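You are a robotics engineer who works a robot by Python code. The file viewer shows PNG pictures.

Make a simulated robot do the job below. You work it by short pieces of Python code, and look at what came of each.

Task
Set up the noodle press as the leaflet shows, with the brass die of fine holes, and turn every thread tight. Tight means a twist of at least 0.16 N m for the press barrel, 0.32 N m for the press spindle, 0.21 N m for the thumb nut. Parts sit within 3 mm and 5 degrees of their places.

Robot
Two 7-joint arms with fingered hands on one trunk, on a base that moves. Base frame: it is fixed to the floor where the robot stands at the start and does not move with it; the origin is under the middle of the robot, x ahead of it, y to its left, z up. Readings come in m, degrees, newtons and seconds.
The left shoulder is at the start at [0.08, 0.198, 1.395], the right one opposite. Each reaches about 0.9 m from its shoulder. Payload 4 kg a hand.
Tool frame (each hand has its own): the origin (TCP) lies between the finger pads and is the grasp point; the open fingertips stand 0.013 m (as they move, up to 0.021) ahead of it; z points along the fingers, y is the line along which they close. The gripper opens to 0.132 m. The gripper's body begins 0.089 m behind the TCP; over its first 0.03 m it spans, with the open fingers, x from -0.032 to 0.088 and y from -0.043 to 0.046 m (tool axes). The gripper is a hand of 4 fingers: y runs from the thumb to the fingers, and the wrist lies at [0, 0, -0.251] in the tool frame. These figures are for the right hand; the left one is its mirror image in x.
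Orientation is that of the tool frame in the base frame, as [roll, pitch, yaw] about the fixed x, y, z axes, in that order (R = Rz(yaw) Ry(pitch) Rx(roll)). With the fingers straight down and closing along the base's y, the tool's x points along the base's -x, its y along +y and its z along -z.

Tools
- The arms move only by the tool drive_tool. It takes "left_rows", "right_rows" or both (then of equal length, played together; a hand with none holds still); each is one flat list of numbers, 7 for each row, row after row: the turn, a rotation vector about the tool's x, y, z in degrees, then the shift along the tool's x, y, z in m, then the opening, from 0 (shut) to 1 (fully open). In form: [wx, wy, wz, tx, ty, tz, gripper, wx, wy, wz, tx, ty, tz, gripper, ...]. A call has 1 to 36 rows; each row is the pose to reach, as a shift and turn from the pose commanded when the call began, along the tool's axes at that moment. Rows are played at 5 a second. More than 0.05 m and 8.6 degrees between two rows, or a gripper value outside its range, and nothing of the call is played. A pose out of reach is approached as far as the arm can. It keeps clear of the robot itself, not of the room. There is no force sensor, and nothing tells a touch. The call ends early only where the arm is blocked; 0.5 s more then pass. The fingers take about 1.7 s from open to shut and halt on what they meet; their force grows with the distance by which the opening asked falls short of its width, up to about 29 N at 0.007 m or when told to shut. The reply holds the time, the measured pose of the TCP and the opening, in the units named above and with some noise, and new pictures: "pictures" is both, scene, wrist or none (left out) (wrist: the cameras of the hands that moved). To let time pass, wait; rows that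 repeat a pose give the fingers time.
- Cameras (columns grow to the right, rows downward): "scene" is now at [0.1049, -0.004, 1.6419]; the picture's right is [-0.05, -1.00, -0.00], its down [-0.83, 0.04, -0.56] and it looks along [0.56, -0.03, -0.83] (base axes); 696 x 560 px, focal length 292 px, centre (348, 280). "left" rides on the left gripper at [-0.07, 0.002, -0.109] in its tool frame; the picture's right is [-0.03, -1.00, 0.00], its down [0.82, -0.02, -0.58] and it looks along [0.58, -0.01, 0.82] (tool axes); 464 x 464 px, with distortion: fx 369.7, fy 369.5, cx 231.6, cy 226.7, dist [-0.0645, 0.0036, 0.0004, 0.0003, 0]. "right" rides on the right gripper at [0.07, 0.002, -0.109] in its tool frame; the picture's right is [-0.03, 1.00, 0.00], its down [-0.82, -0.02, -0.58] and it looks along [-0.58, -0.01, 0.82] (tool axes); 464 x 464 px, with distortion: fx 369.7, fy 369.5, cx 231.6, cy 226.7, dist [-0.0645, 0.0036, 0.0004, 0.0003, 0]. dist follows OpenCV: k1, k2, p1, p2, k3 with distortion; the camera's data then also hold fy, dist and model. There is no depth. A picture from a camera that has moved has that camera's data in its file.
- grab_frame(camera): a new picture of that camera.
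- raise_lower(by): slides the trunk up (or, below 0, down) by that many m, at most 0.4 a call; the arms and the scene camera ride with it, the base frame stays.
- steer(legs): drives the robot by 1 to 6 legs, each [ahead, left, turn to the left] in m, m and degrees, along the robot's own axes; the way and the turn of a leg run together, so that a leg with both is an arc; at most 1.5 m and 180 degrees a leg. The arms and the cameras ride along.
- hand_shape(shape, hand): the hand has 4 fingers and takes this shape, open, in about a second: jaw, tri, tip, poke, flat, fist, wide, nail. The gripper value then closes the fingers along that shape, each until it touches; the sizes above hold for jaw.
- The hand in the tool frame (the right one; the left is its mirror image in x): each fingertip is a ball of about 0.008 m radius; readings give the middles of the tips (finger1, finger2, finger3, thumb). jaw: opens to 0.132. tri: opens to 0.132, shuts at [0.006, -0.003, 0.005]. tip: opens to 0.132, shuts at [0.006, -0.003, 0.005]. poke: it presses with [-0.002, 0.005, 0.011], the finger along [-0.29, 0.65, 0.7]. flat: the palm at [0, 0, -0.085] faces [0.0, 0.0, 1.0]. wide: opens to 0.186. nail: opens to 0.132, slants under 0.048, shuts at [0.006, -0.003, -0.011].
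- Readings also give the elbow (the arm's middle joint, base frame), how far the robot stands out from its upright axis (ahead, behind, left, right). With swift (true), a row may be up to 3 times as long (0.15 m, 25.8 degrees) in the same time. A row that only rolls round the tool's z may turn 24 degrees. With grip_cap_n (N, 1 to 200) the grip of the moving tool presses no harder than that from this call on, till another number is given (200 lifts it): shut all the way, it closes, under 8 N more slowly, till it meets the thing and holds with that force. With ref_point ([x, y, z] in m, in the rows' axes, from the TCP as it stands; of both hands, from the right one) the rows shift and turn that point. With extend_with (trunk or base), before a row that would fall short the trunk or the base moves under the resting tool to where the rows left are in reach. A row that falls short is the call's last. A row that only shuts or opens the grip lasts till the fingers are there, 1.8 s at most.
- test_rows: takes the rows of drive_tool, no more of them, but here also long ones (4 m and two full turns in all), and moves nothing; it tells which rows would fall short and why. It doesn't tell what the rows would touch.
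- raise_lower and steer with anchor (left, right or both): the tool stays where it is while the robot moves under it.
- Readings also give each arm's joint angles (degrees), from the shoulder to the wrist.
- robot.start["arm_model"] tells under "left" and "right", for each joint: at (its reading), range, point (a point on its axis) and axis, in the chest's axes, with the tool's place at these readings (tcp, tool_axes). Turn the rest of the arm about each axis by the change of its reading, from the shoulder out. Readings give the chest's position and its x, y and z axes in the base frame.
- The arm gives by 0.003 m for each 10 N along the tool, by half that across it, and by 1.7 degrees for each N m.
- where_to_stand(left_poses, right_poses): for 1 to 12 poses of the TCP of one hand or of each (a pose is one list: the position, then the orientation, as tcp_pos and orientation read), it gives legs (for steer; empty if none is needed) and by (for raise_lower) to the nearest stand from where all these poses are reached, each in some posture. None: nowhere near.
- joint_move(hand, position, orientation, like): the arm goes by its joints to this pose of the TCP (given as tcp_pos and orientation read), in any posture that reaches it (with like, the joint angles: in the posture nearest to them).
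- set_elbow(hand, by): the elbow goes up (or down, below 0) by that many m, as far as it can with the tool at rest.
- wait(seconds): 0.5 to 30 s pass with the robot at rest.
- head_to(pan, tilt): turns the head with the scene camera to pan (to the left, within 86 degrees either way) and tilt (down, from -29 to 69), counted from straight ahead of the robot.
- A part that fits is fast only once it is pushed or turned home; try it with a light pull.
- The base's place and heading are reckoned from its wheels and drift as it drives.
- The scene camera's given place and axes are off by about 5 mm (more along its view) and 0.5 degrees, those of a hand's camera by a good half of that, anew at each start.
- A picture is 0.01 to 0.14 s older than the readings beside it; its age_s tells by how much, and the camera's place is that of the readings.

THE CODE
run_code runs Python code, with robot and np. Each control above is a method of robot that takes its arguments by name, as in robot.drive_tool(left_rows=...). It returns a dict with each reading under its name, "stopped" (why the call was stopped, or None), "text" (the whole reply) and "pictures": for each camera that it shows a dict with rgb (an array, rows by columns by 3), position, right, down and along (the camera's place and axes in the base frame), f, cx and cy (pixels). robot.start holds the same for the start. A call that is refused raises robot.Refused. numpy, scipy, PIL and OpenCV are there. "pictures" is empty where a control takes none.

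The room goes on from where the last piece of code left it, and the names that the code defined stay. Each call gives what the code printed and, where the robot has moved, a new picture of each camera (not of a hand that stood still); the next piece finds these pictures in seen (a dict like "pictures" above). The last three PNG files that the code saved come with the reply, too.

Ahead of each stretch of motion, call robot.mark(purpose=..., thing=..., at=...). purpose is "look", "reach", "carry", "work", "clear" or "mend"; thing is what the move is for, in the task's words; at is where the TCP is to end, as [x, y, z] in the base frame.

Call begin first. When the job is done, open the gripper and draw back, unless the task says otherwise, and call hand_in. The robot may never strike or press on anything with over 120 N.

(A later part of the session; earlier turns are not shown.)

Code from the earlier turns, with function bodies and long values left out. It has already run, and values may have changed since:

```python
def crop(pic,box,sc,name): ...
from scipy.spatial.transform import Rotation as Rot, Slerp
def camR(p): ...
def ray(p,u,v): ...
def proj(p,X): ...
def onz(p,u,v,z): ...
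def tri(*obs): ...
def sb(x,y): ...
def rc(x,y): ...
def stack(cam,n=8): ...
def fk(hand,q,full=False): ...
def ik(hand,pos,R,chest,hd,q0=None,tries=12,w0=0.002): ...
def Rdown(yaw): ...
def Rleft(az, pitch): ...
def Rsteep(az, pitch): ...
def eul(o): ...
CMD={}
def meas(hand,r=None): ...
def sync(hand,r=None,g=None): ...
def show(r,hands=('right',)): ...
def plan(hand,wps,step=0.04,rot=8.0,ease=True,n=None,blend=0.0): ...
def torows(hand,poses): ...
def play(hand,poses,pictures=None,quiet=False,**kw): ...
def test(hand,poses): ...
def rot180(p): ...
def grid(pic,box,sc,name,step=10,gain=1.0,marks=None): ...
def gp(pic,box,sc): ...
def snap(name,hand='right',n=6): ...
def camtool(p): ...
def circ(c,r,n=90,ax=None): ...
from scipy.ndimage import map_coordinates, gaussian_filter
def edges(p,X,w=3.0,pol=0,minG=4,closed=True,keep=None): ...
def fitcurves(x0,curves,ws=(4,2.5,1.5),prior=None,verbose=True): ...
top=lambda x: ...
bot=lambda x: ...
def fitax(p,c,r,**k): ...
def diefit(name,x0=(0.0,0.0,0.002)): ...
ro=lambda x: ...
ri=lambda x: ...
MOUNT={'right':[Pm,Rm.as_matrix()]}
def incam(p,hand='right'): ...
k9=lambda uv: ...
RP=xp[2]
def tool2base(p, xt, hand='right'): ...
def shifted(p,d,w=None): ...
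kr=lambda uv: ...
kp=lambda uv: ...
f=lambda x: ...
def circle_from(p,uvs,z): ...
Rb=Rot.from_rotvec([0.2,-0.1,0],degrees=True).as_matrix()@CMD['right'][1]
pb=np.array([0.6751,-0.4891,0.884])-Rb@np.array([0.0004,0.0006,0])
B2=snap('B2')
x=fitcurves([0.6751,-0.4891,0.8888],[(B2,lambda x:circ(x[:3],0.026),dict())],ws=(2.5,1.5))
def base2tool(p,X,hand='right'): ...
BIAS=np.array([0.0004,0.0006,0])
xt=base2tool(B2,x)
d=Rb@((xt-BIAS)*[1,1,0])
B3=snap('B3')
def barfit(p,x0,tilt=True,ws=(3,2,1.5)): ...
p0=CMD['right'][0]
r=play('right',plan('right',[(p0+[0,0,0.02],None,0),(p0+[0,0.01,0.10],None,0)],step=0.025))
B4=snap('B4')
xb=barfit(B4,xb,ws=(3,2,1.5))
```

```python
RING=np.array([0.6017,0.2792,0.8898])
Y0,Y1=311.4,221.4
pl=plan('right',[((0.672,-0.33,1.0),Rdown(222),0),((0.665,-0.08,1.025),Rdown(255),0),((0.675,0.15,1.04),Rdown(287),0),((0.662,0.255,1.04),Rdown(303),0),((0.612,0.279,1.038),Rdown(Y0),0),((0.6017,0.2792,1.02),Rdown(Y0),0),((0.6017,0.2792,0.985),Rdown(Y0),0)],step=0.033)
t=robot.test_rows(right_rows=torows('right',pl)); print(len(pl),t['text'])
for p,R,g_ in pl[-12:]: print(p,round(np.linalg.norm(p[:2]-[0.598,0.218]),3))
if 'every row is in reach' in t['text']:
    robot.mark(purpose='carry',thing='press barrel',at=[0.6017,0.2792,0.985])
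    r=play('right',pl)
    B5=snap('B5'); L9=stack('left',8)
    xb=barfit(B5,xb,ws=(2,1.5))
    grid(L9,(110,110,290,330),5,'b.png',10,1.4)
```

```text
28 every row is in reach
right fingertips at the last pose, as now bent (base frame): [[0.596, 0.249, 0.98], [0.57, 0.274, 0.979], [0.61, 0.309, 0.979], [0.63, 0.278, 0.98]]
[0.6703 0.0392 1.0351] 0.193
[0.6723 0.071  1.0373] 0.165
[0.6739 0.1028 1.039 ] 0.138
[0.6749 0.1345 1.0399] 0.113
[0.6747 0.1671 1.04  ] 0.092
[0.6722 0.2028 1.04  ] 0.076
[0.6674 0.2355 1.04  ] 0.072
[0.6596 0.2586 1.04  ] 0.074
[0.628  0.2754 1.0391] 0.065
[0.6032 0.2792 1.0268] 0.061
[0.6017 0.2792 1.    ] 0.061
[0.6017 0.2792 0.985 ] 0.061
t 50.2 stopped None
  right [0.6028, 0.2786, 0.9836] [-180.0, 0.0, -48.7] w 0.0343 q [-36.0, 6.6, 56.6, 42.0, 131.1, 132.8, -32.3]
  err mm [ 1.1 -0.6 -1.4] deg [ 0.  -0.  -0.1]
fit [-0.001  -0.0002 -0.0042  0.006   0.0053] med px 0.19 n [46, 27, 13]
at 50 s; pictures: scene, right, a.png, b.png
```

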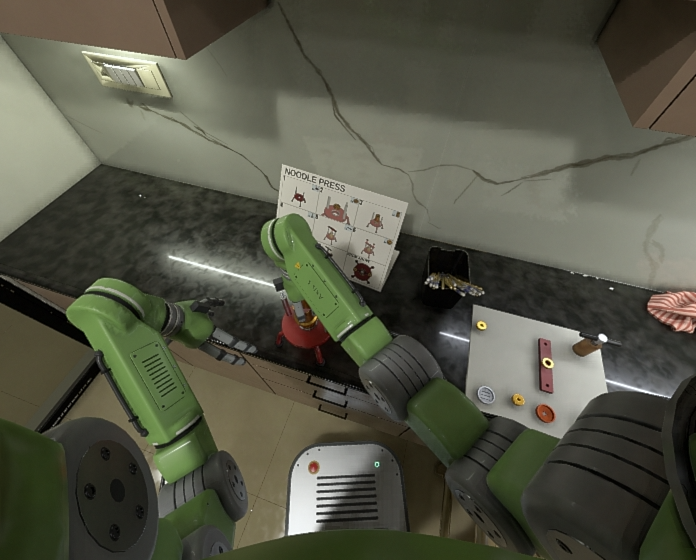

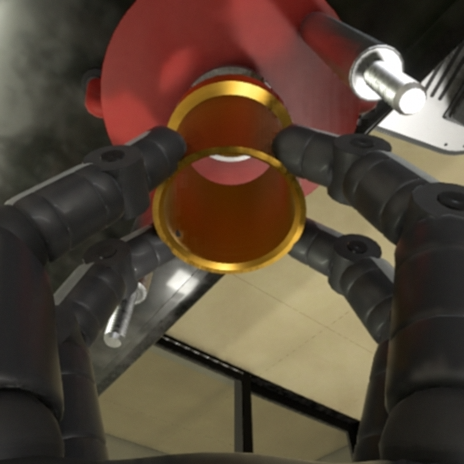

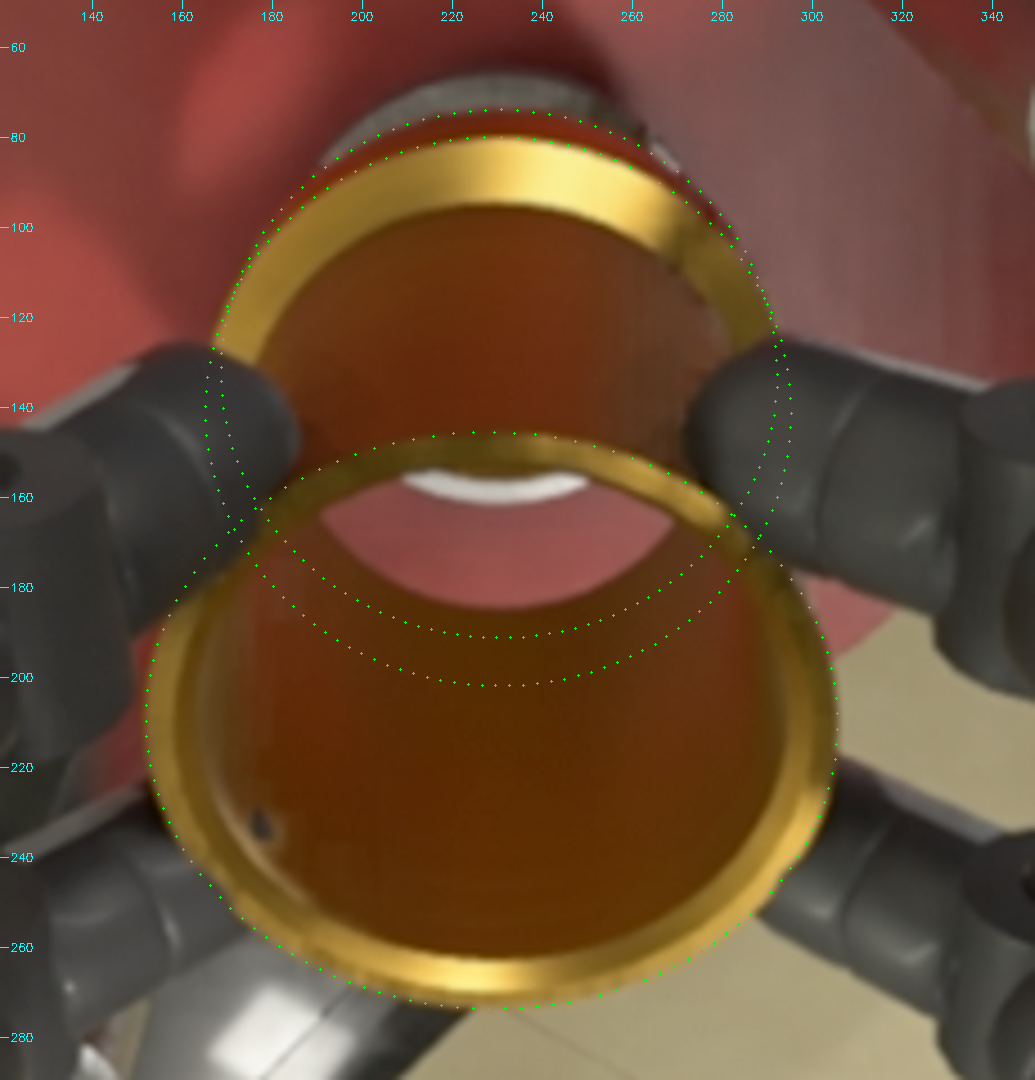

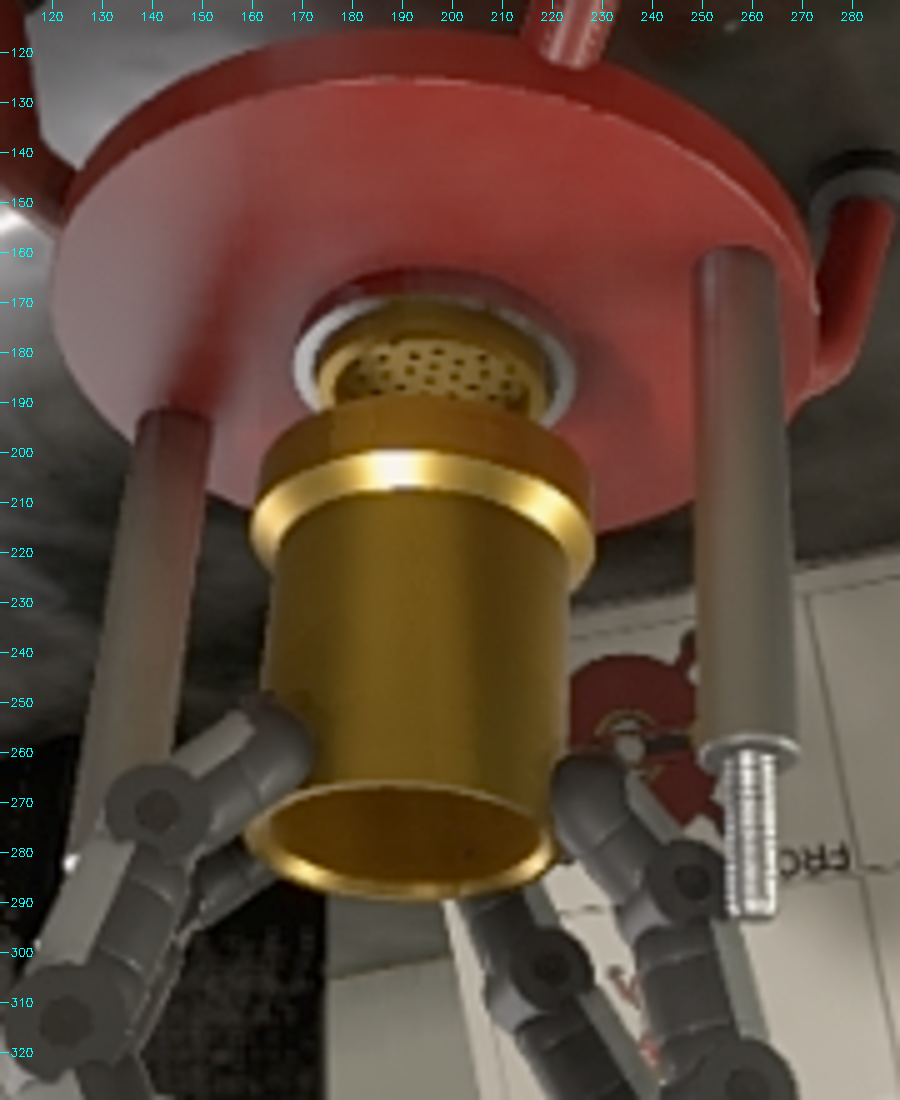

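```python
RO=0.0271; RPL=RP*1.017
kr=lambda uv:((uv[:,1]<80)&(abs(uv[:,0]-231)<30))|((uv[:,1]>150)&(abs(uv[:,0]-230)<16))
kp=lambda uv:((uv[:,0]<150)&(uv[:,1]<140)&((uv[:,1]<70)|(uv[:,1]>120)))|((uv[:,0]>300)&(uv[:,1]>108)&(uv[:,1]<128))|((uv[:,0]>306)&(uv[:,1]>180))
cur=[(B5,lambda x:circ(x[:3],RO,180),dict(keep=kr,pol=-1)),(B5,lambda x:circ(x[:3]-[0,0,0.0055],RPL,240),dict(keep=kp))]
x=fitcurves(RING,cur,ws=(4,2,1.5))
axb=np.array([xb[3],xb[4],1.]); bb=tool2base(B5,xb[:3]+axb*0.0703); bt=tool2base(B5,xb[:3]); print('bottom',bb,'top',bt,'delta',(x-bb)*1000)
grid(B5,(70,0,440,260),3.5,'a.png',20,1.2,np.vstack([proj(B5,c[1](x)) for c in cur]))
# left view: ring, then barrel
xl=fitcurves([0.607,0.2765],[(L9,lambda x:circ([x[0],x[1],0.8898],RO),dict(pol=-1,keep=lambda uv:(uv[:,1]<192)&(abs(uv[:,0]-196)>12)))],ws=(3,2,1.5))
off=np.r_[xl,0.8898]-x; print('left offset',off)
cur=[(L9,lambda y:circ([y[0],y[1],y[2]],0.0306),dict(keep=lambda uv:(uv[:,1]<200))),(L9,lambda y:circ([y[0],y[1],y[2]+0.011],0.0306),dict(keep=lambda uv:(uv[:,1]<218))),(L9,lambda y:circ([y[0],y[1],y[2]+0.0703],0.026),dict(keep=lambda uv:(uv[:,1]>282)&(uv[:,0]>175)))]
y=fitcurves(bb+off,cur,ws=(2,1.5),prior=lambda y:[(y[2]-bb[2])*3000]); print('left delta',(np.r_[xl,0.8898]-y)*1000)
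grid(L9,(140,150,250,300),7,'b.png',10,1.4,np.vstack([proj(L9,c[1](y)) for c in cur]+[proj(L9,circ([*xl,0.8898],RO))]))
```

```text
fit [0.6036 0.2794 0.8897] med px 0.13 n [52, 38]
bottom [0.6029 0.28   0.9183] top [0.603  0.2806 0.9886] delta [  0.7006  -0.6568 -28.5513]
fit [0.6073 0.2776] med px 0.19 n [43]
left offset [ 0.0036 -0.0018  0.0001]
fit [0.6041 0.2798 0.9177] med px 0.23 n [25, 43, 10]
left delta [  3.1189  -2.2506 -27.9388]
at 50 s; pictures: a.png, b.png
```

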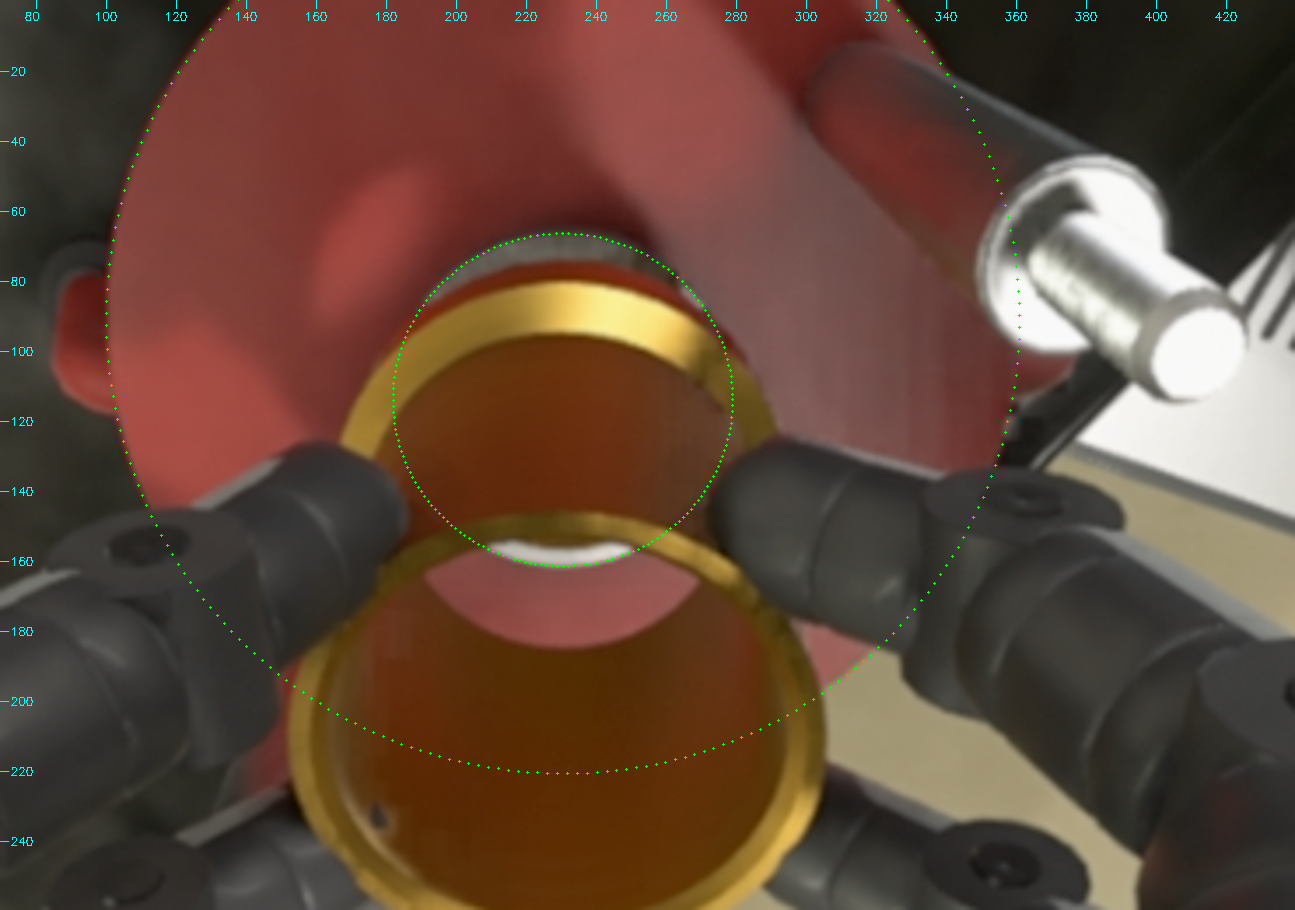

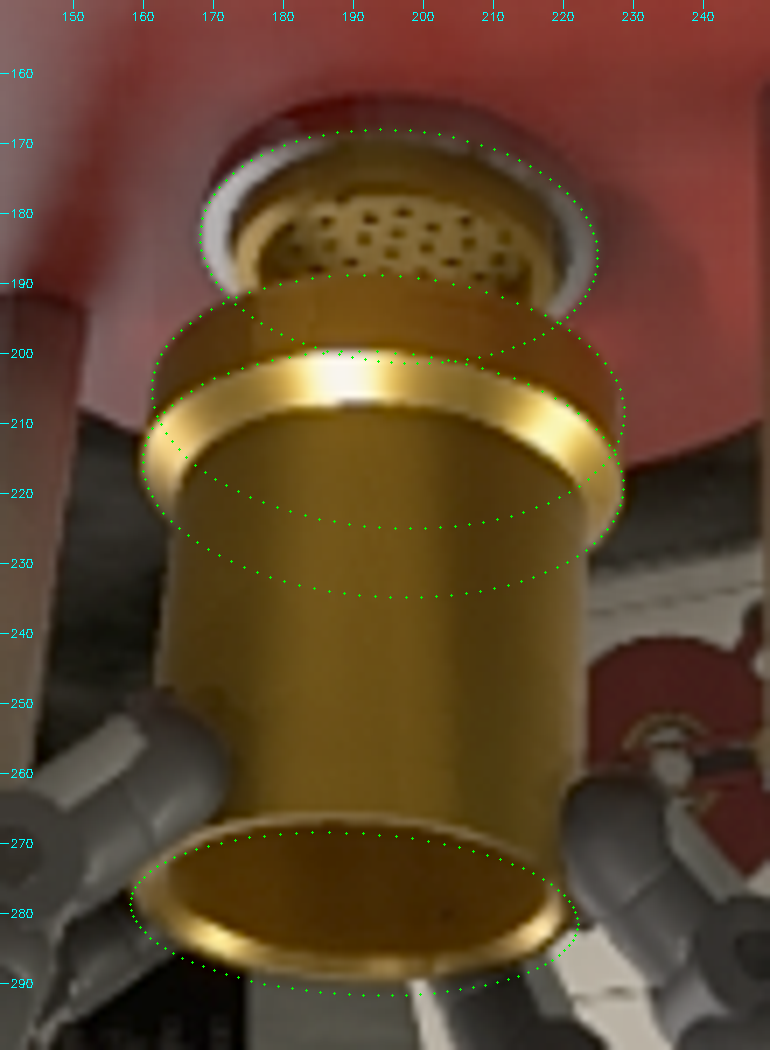

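```python
Rb=CMD['right'][1]
p0=CMD['right'][0]+np.array([0.001,-0.001,-0.024])
robot.mark(purpose='carry',thing='press barrel',at=list(p0))
r=play('right',plan('right',[(p0,None,0)],step=0.008))
def plate_fit(p,keep,x0=None):
    cur=[(p,lambda x:circ(x[:3]-[0,0,0.0055],RPL,360),dict(keep=keep))]
    return fitcurves(RING if x0 is None else x0,cur,ws=(5,3,1.5)),cur
B6=snap('B6'); L10=stack('left',8)
xb=barfit(B6,xb,ws=(2,1.5))
axb=np.array([xb[3],xb[4],1.]); bb=tool2base(B6,xb[:3]+axb*0.0703); print('bottom',bb)
grid(B6,(70,0,440,260),3.5,'a.png',20,1.2,proj(B6,circ(RING-[0,0,0.0055],RPL,180)))
grid(L10,(150,150,245,225),12,'b.png',10,1.4)
```

```text
t 51.7 stopped None
  right [0.6044, 0.2763, 0.9609] [-180.0, 0.0, -48.7] w 0.0343 q [-35.8, 6.9, 52.6, 43.1, 133.9, 128.5, -29.7]
  err mm [ 1.7 -1.9 -0.1] deg [ 0.  -0.  -0.1]
fit [-0.001  -0.0002 -0.0043  0.0061  0.006 ] med px 0.17 n [45, 22, 13]
bottom [0.6052 0.2781 0.894 ]
at 52 s; pictures: scene, right, a.png, b.png
```

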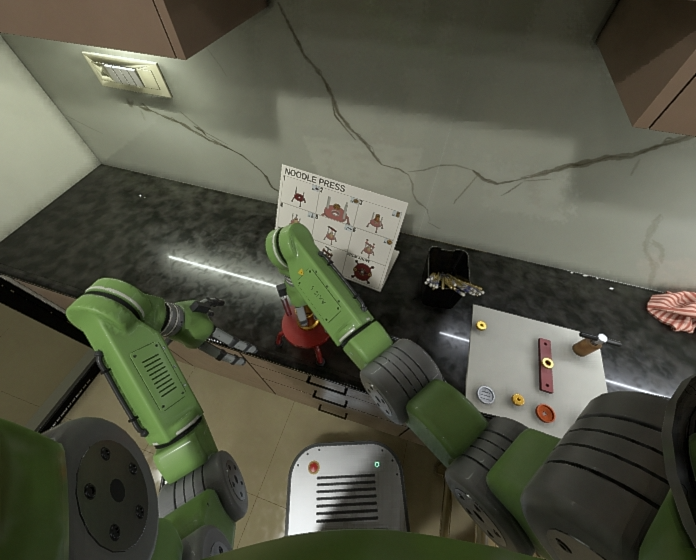

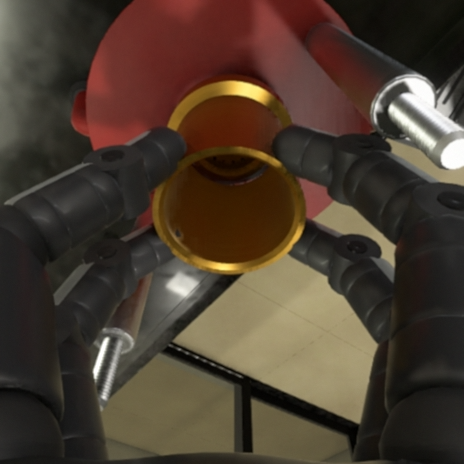

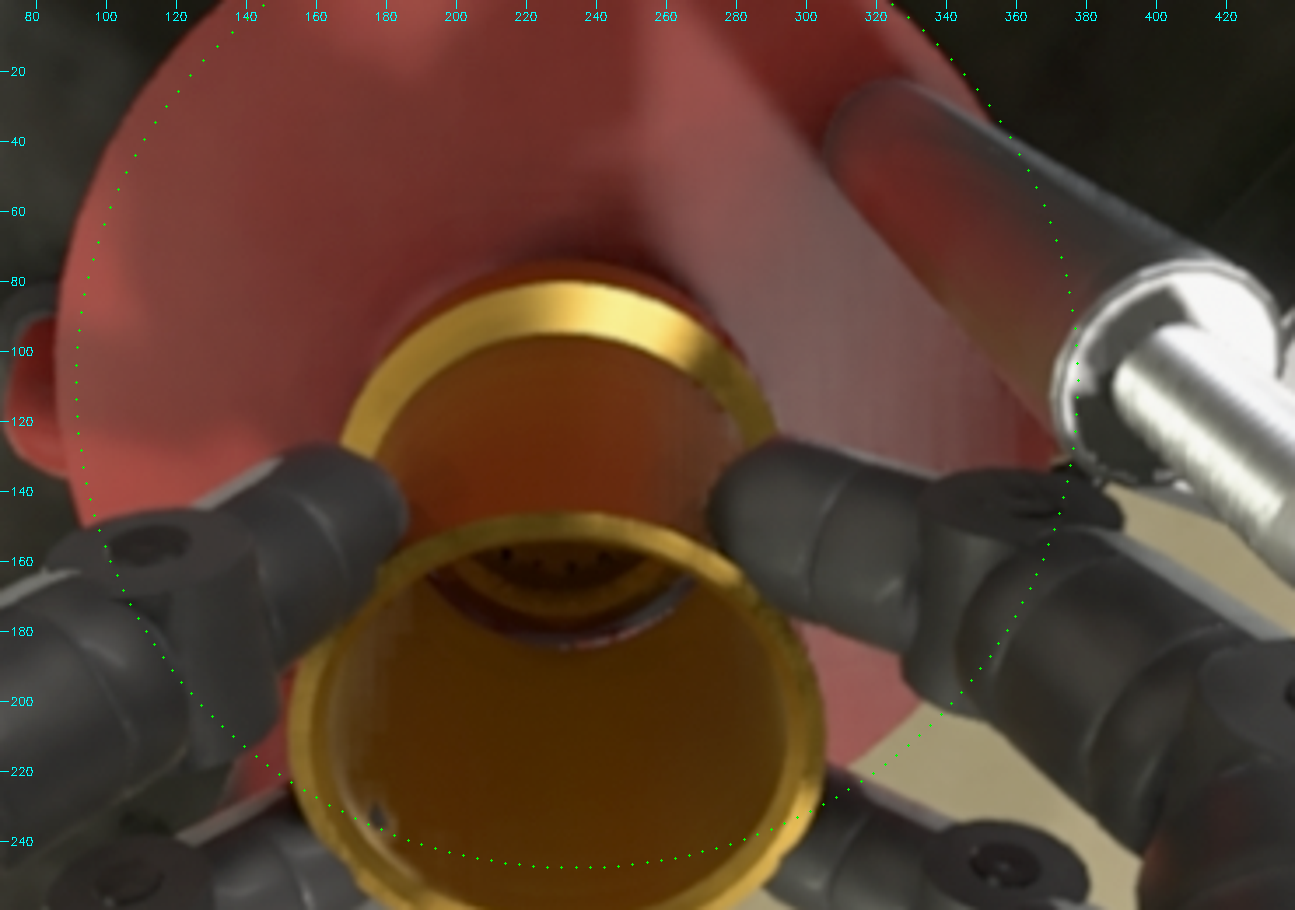

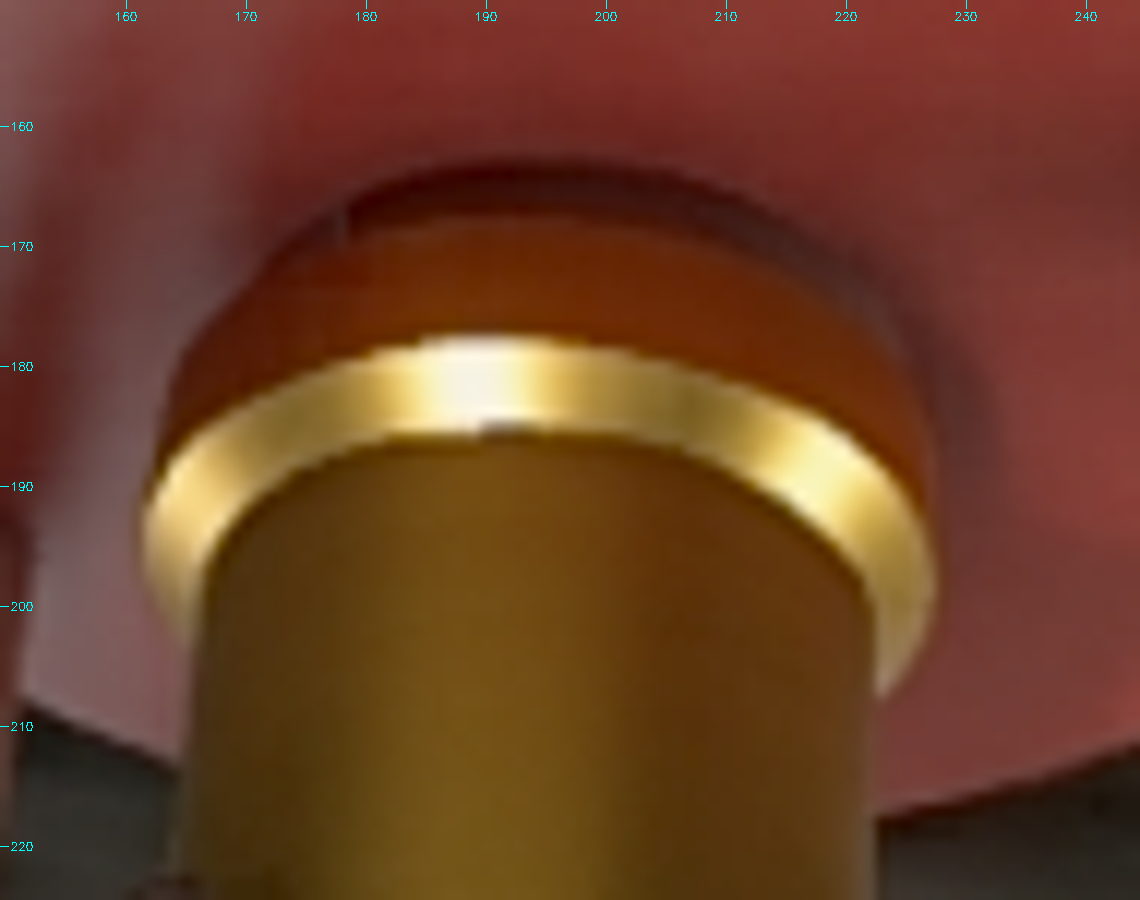

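```python
kp=lambda uv:((uv[:,0]<150)&(uv[:,1]<148)&((uv[:,1]<80)|(uv[:,1]>140)))|((uv[:,0]>300)&(uv[:,1]<28))|((uv[:,0]>312)&(uv[:,0]<335)&(uv[:,1]>190))
x,cur=plate_fit(B6,kp,[0.6045,0.280,0.8898]); print('delta',(x-bb)*1000)
grid(B6,(70,0,440,260),3.5,'a.png',20,1.2,proj(B6,cur[0][1](x)))
def left_plate(L,x0=(0.607,0.2776)):
    keep=lambda uv:((uv[:,1]>160)&(uv[:,0]<135))|((uv[:,1]<150)&(uv[:,0]>170))|((uv[:,1]>200)&(((uv[:,0]>153)&(uv[:,0]<162))|((uv[:,0]>229)&(uv[:,0]<247))))
    return fitcurves(x0,[(L,lambda x:circ([x[0],x[1],0.8843],0.0735,240),dict(keep=keep))],ws=(3,2,1.5),verbose=False)
print(left_plate(L9),left_plate(L10))
def left_collar(L,y0):
    cur=[(L,lambda y:circ([y[0],y[1],y0[2]],0.0304,120),dict(keep=lambda uv:(uv[:,1]<np.mean(uv[:,1])+2)))]
    y=fitcurves(y0[:2],cur,ws=(3,2,1.5),verbose=False); return y
y=left_collar(L10,[0.6055,0.2775,bb[2]+0.011]); print((y-left_plate(L10))*1000, 'lateral',(y-left_plate(L10))@[0.58,0.81]*1000)
grid(L10,(110,110,290,230),6,'b.png',10,1.4,np.r_[proj(L10,circ([*y,bb[2]+0.011],0.0304)),proj(L10,circ([*left_plate(L10),0.8843],0.0735))])
```

```text
fit [0.6051 0.2796 0.8889] med px 0.1 n [63]
delta [-0.0361  1.4651 -5.0827]
[0.6067 0.2786] [0.6067 0.2788]
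[-1.4744 -1.0227] lateral -1.6835262164849212
at 52 s; pictures: a.png, b.png
```

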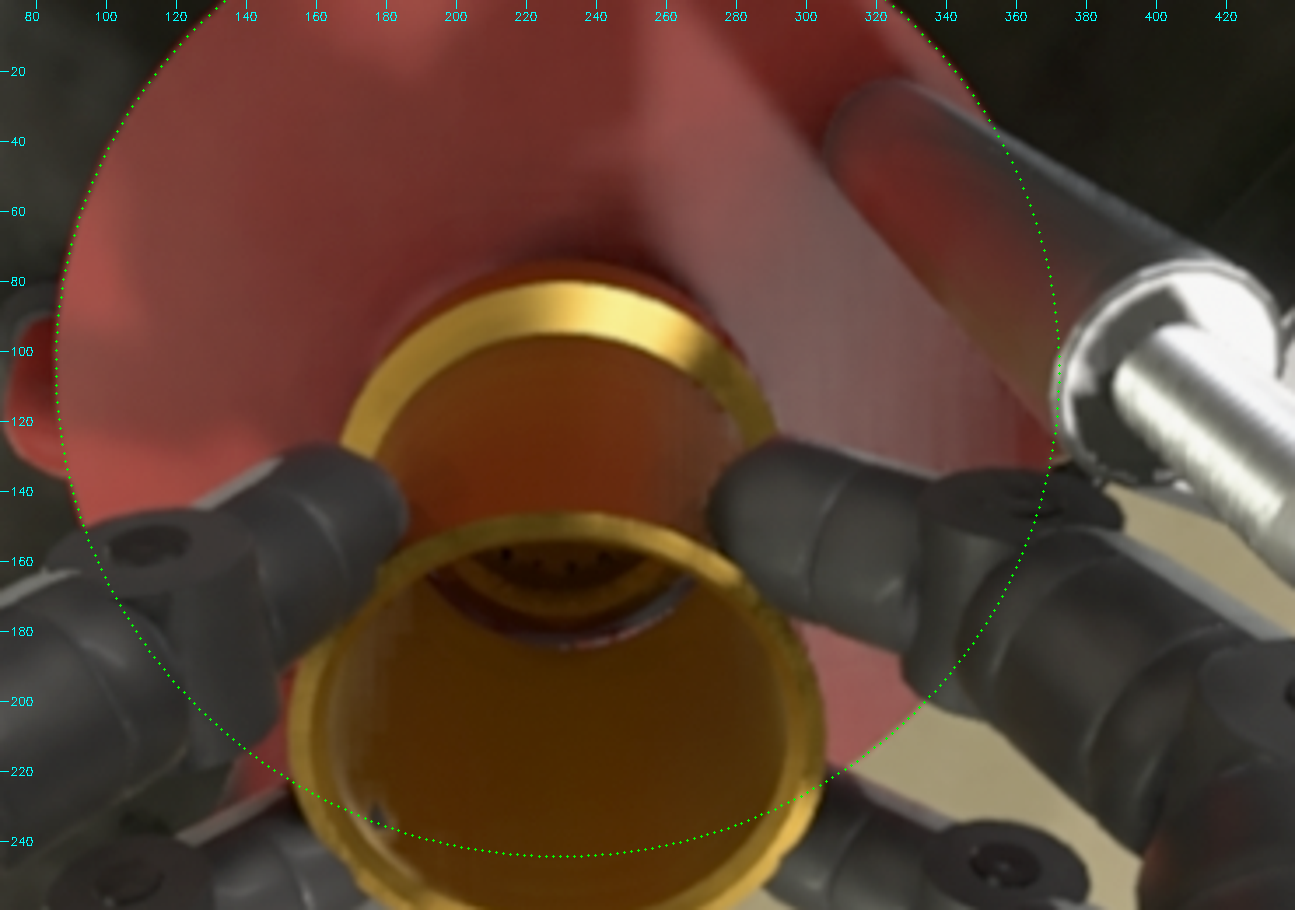

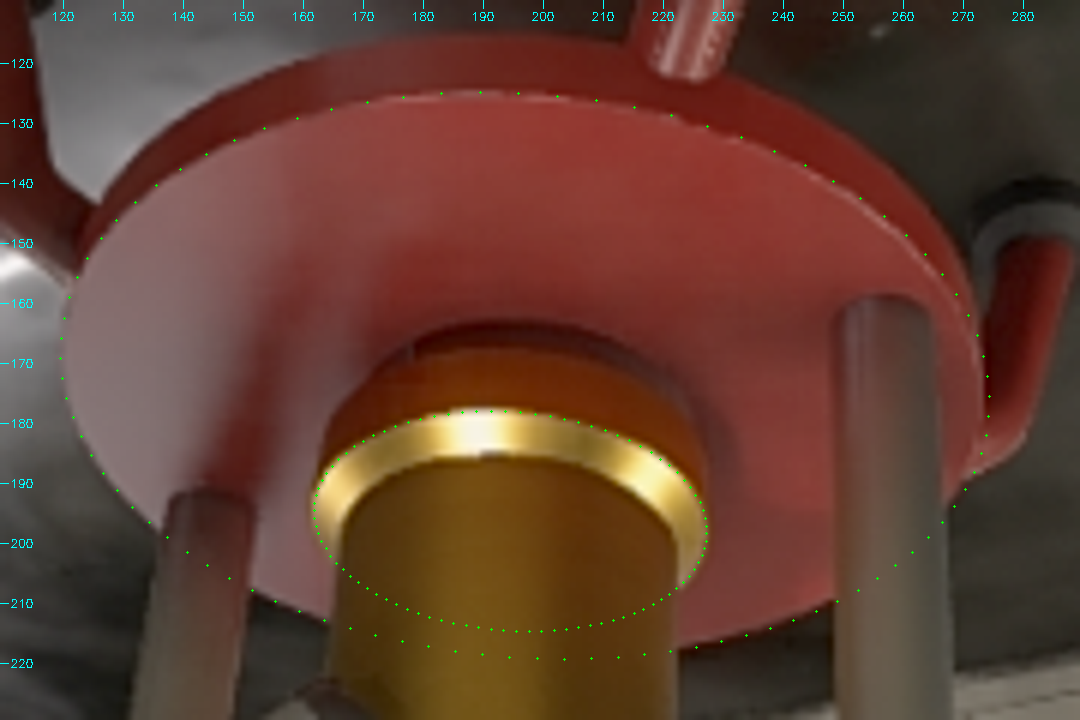

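```python
p0=CMD['right'][0]+np.array([0.0003,0.0013,-0.002])
robot.mark(purpose='carry',thing='press barrel',at=list(p0-[0,0,0.005]))
r=play('right',[(p0,Rb,0),(p0-[0,0,0.002],Rb,0),(p0-[0,0,0.0035],Rb,0),(p0-[0,0,0.005],Rb,0)])
BL=[]
def barrel_state(name,held=True):
    global xb
    p=snap(name); L=stack('left',8); BL.append((name,p,L))
    pc=left_plate(L)
    # collar height in the left view, with the barrel taken as on the axis but for a sideways slip
    f=lambda y:circ([pc[0]+0.58*y[0],pc[1]+0.81*y[0],y[1]],0.0304,160)
    best=None
    for z0 in np.arange(0.892,0.908,0.001):
        uv=proj(L,f([0,z0])); m=(uv[:,1]<uv[:,1].mean()-4); im=L['rgb'].astype(float).mean(2)
        sc=(map_coordinates(im,[uv[m,1]+1,uv[m,0]],order=1)-map_coordinates(im,[uv[m,1]-1,uv[m,0]],order=1)).mean()
        if best is None or sc>best[0]: best=(sc,z0)
    y=fitcurves([0,best[1]],[(L,f,dict(pol=-1,keep=lambda uv:(uv[:,1]<uv[:,1].mean()-2)))],ws=(2,1.5),verbose=False)
    print(name,'left: plate',pc,'side mm %.2f collar top above plate mm %.2f'%(y[0]*1000,(y[1]-0.8843)*1000))
    grid(L,(110,110,290,320),5,'b.png',10,1.4,proj(L,f(y))[::4])
    return p,L
B7,L11=barrel_state('B7')
xb=barfit(B7,xb,ws=(2,1.5)); bb=tool2base(B7,xb[:3]+np.array([xb[3],xb[4],1.])*0.0703)
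x,cur=plate_fit(B7,kp,[0.6045,0.280,0.8898]); print('delta',(x-bb)*1000); print(r['right_fingertips'])
```

```text
t 53.0 stopped None
  right [0.604, 0.2774, 0.9555] [-179.9, 0.0, -48.7] w 0.0339 q [-35.9, 7.6, 51.2, 43.1, 134.7, 127.2, -28.8]
  err mm [ 1.  -2.1  1.5] deg [ 0.07 -0.08 -0.1 ]
B7 left: plate [0.6062 0.2766] side mm -0.13 collar top above plate mm 15.97
fit [-0.0008 -0.0002 -0.0046 -0.0007  0.0059] med px 0.11 n [46, 12, 10]
fit [0.6044 0.2794 0.889 ] med px 0.1 n [60]
delta [-0.4589  0.2523 -0.4789]
[[0.0183, 0.022, 0.003], [-0.0183, 0.0277, 0.0041], [-0.0179, -0.0266, 0.0041], [0.0198, -0.0212, 0.0038]]
at 53 s; pictures: scene, right, b.png, a.png
```

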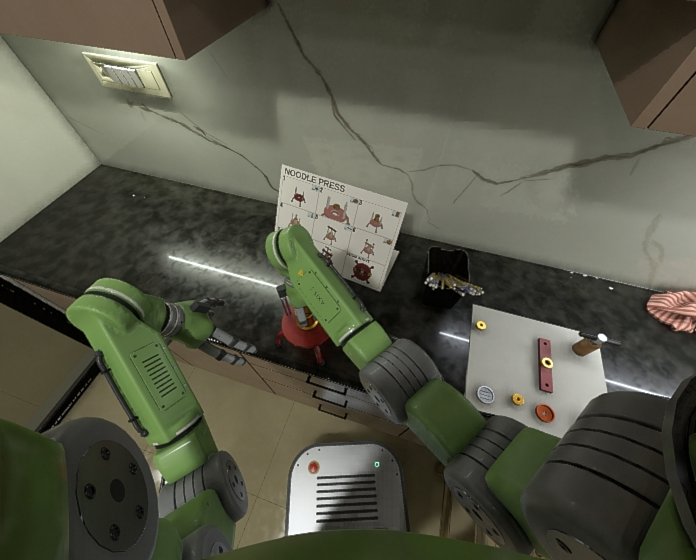

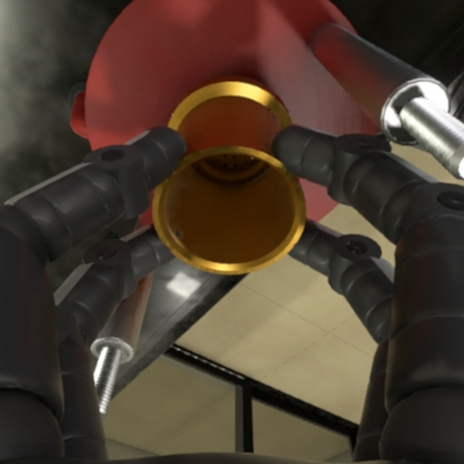

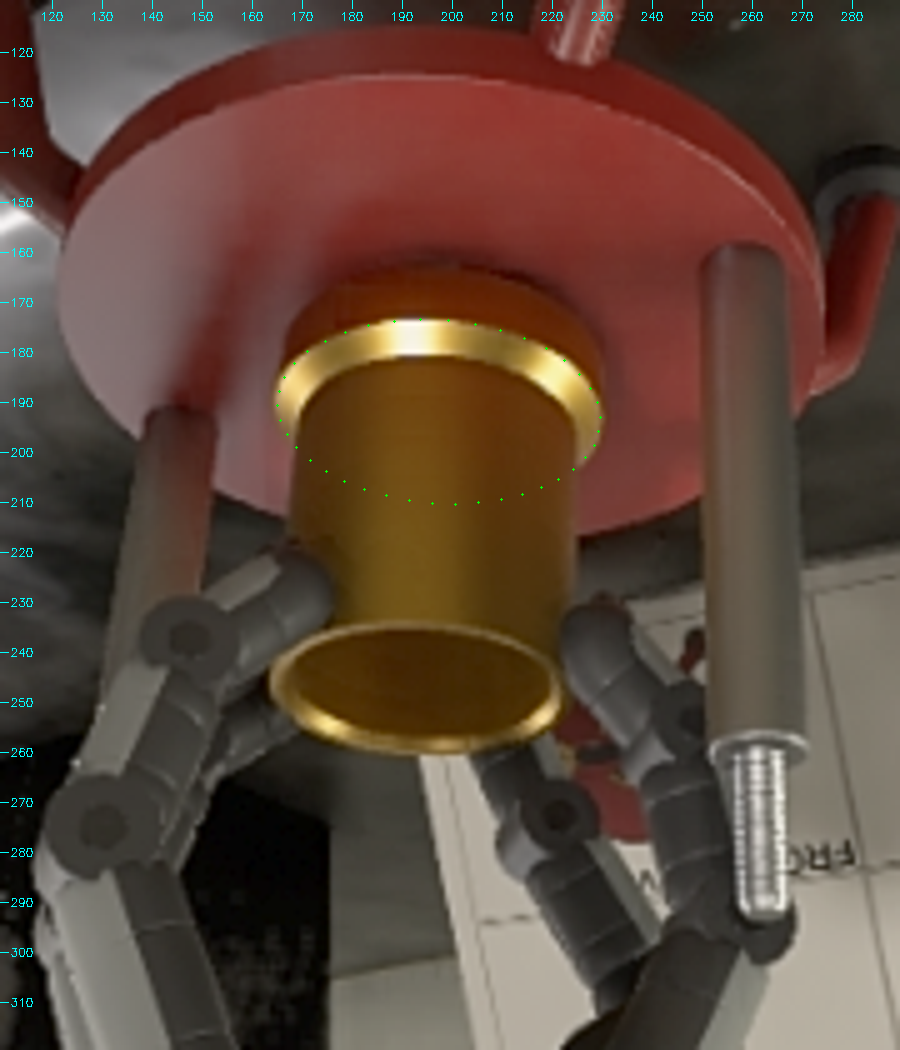

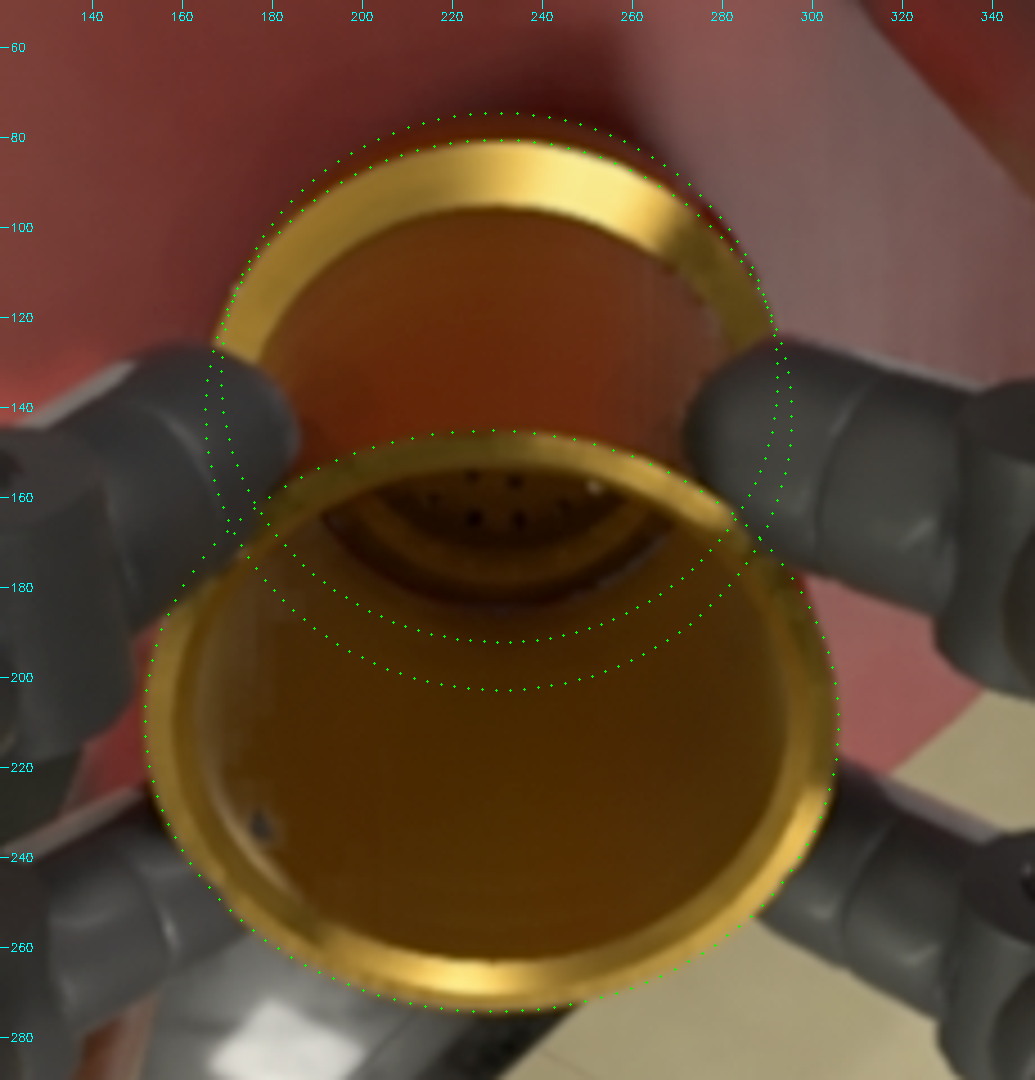

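```python
def twist(hand,deg,axis_t,dz=0.0,n=None,per=8.0,g=None,dxy=(0,0)):
    """clockwise from above for deg>0, about the upright line through tool point axis_t"""
    p0,R0_,g0=CMD[hand]; c=p0+R0_@np.array([axis_t[0],axis_t[1],0]); n=n or int(np.ceil(abs(deg)/per)); out=[]
    for i in range(1,n+1):
        a=i/n; Q=Rot.from_euler('z',-deg*a,degrees=True).as_matrix()
        out.append((c+Q@(p0-c)+a*np.array([dxy[0],dxy[1],dz]),Q@R0_,g0 if g is None else g))
    return out
axt=xb[:2]-BIAS[:2]
try: print(robot.test_rows(right_rows=torows('right',twist('right',90,axt,-0.0007,n=5)))['text'])
except Exception as e: print(e)
robot.mark(purpose='work',thing='press barrel',at=list(CMD['right'][0]))
r=play('right',twist('right',90,axt,-0.0008,per=8.2))
B8,L12=barrel_state('B8'); print(r['right_fingertips'])
xb=barfit(B8,xb,ws=(3,2,1.5))
```

```text
every row is in reach
right fingertips at the last pose, as now bent (base frame): [[0.573, 0.284, 0.949], [0.597, 0.312, 0.948], [0.633, 0.271, 0.948], [0.601, 0.251, 0.949]]
t 55.7 stopped None
  right [0.5999, 0.2784, 0.9541] [180.0, -0.2, -138.2] w 0.0345 q [-36.2, 12.0, 38.0, 55.7, 130.0, 134.4, 56.4]
  err mm [-1.4348 -2.3105  0.9   ] deg [-0.13  0.15  0.4 ]
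B8 left: plate [0.6061 0.2763] side mm -0.13 collar top above plate mm 15.51
[[0.0183, 0.022, 0.003], [-0.0183, 0.0277, 0.0041], [-0.0179, -0.0266, 0.0041], [0.0198, -0.0212, 0.0038]]
fit [-0.0008 -0.0001 -0.0051 -0.0016  0.0061] med px 0.1 n [48, 5, 13]
at 56 s; pictures: scene, right, b.png, a.png
```

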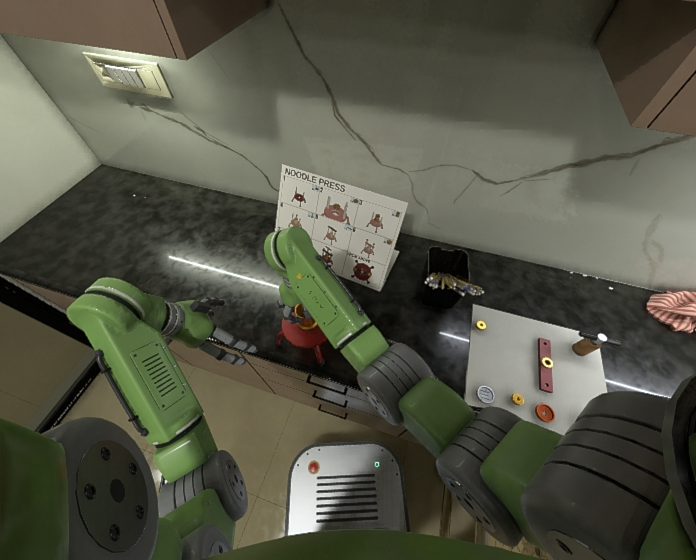

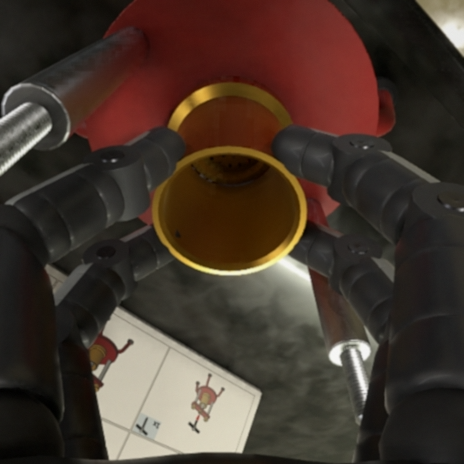

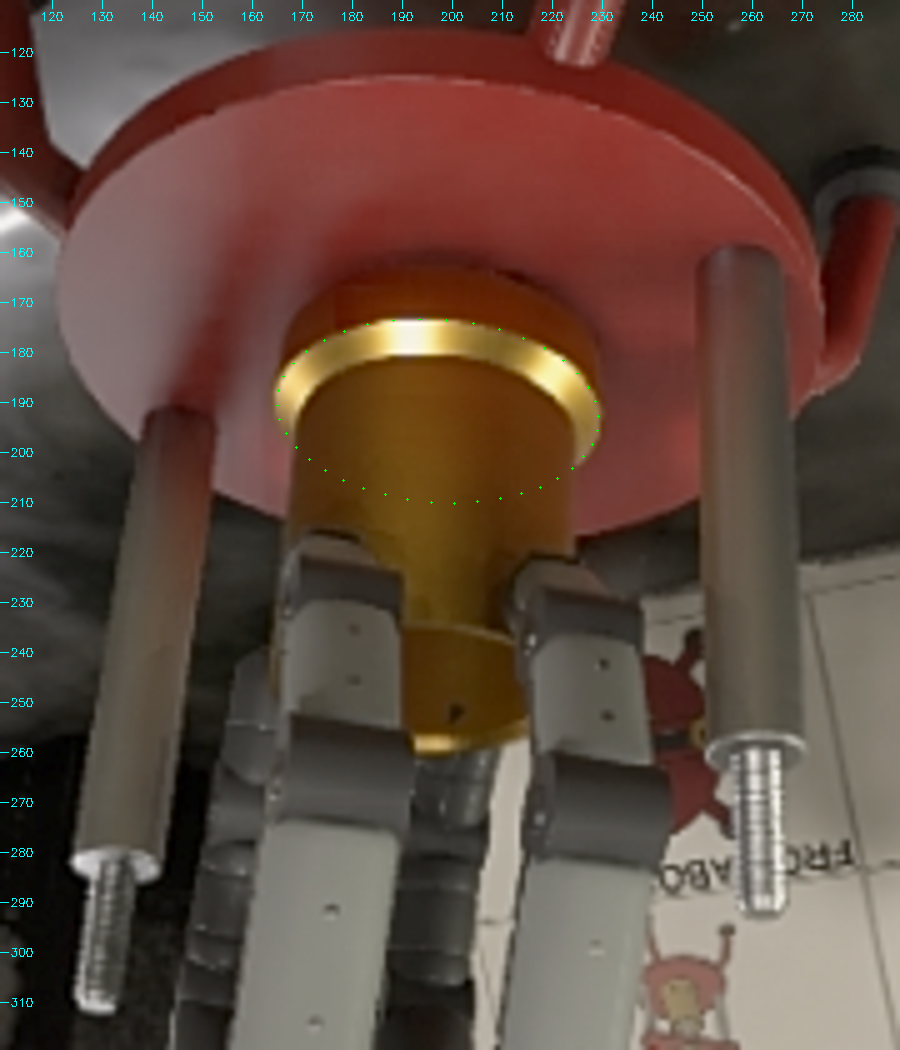

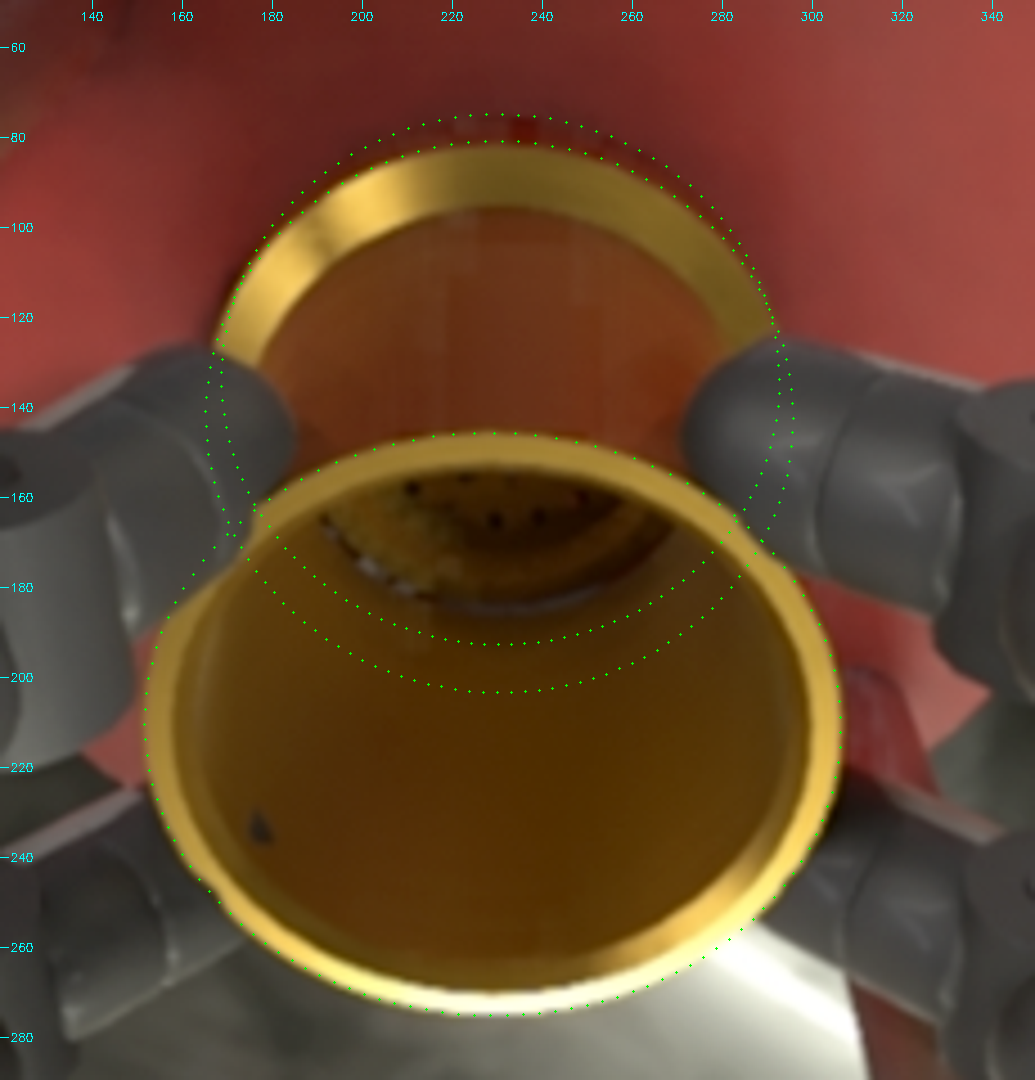

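```python
def hold(hand,g): return [(CMD[hand][0],CMD[hand][1],g)]
def rimfit(p,x0):
    q=incam(p)
    return fitcurves(x0[:3],[(q,lambda x:circ(x[:3],0.026,120),dict(keep=lambda uv:(abs(uv[:,0]-232)<30)|(abs(uv[:,1]-205)<14)))],ws=(2,1.5),verbose=False)
def rimsearch(p,x0,rng=0.004,r1=0.026):
    q=incam(p); im=gaussian_filter(p['rgb'].astype(float),(0.7,0.7,0))
    G=np.sqrt((np.gradient(im,axis=0)**2+np.gradient(im,axis=1)**2).sum(2)); G=np.minimum(G,25); best=None
    for dx in np.arange(-rng,rng+1e-6,0.0004):
      for dy in np.arange(-rng,rng+1e-6,0.0004):
        for dz in (-0.002,-0.001,0,0.001,0.002):
            c=np.array(x0[:3])+[dx,dy,dz]; uv=proj(q,np.r_[circ(c,r1,40),circ(c,0.0236,40)])
            sc=map_coordinates(G,[uv[:,1],uv[:,0]],order=1).mean()
            if best is None or sc>best[0]: best=(sc,c)
    return rimfit(p,best[1])
robot.mark(purpose='work',thing='press barrel',at=list(CMD['right'][0]))
r=play('right',hold('right',0.40))
B9,L13=barrel_state('B9'); xe=rimsearch(B9,xb); print('rim in tool at end',xe)
r=play('right',twist('right',-90,axt,0,n=4))
B10,L14=barrel_state('B10'); xs=rimsearch(B10,xb); print('rim in tool at start',xs)
grid(B10,(120,50,350,290),4.5,'a.png',20,1.2,proj(incam(B10),circ(xs,0.026)))
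```

```text
t 57.1 stopped None
  right [0.6012, 0.2787, 0.9519] [-179.9, -0.2, -138.4] w 0.0546 q [-36.2, 12.2, 37.8, 55.7, 130.2, 134.1, 56.7]
  err mm [-0.1348 -2.0105 -1.3   ] deg [-0.21  0.08  0.2 ]
B9 left: plate [0.606  0.2762] side mm -0.02 collar top above plate mm 15.53
rim in tool at end [ 0.0011  0.0006 -0.0068]
t 58.3 stopped None
  right [0.6018, 0.2778, 0.9527] [179.6, -0.1, -48.3] w 0.0545 q [-36.0, 8.4, 48.8, 45.0, 134.0, 128.5, -29.8]
  err mm [-1.2 -1.7 -0.5] deg [-0.34  0.23  0.3 ]
B10 left: plate [0.6055 0.278 ] side mm -0.35 collar top above plate mm 15.25
rim in tool at start [ 0.0006 -0.0009 -0.0066]
at 58 s; pictures: scene, right, b.png, a.png
```

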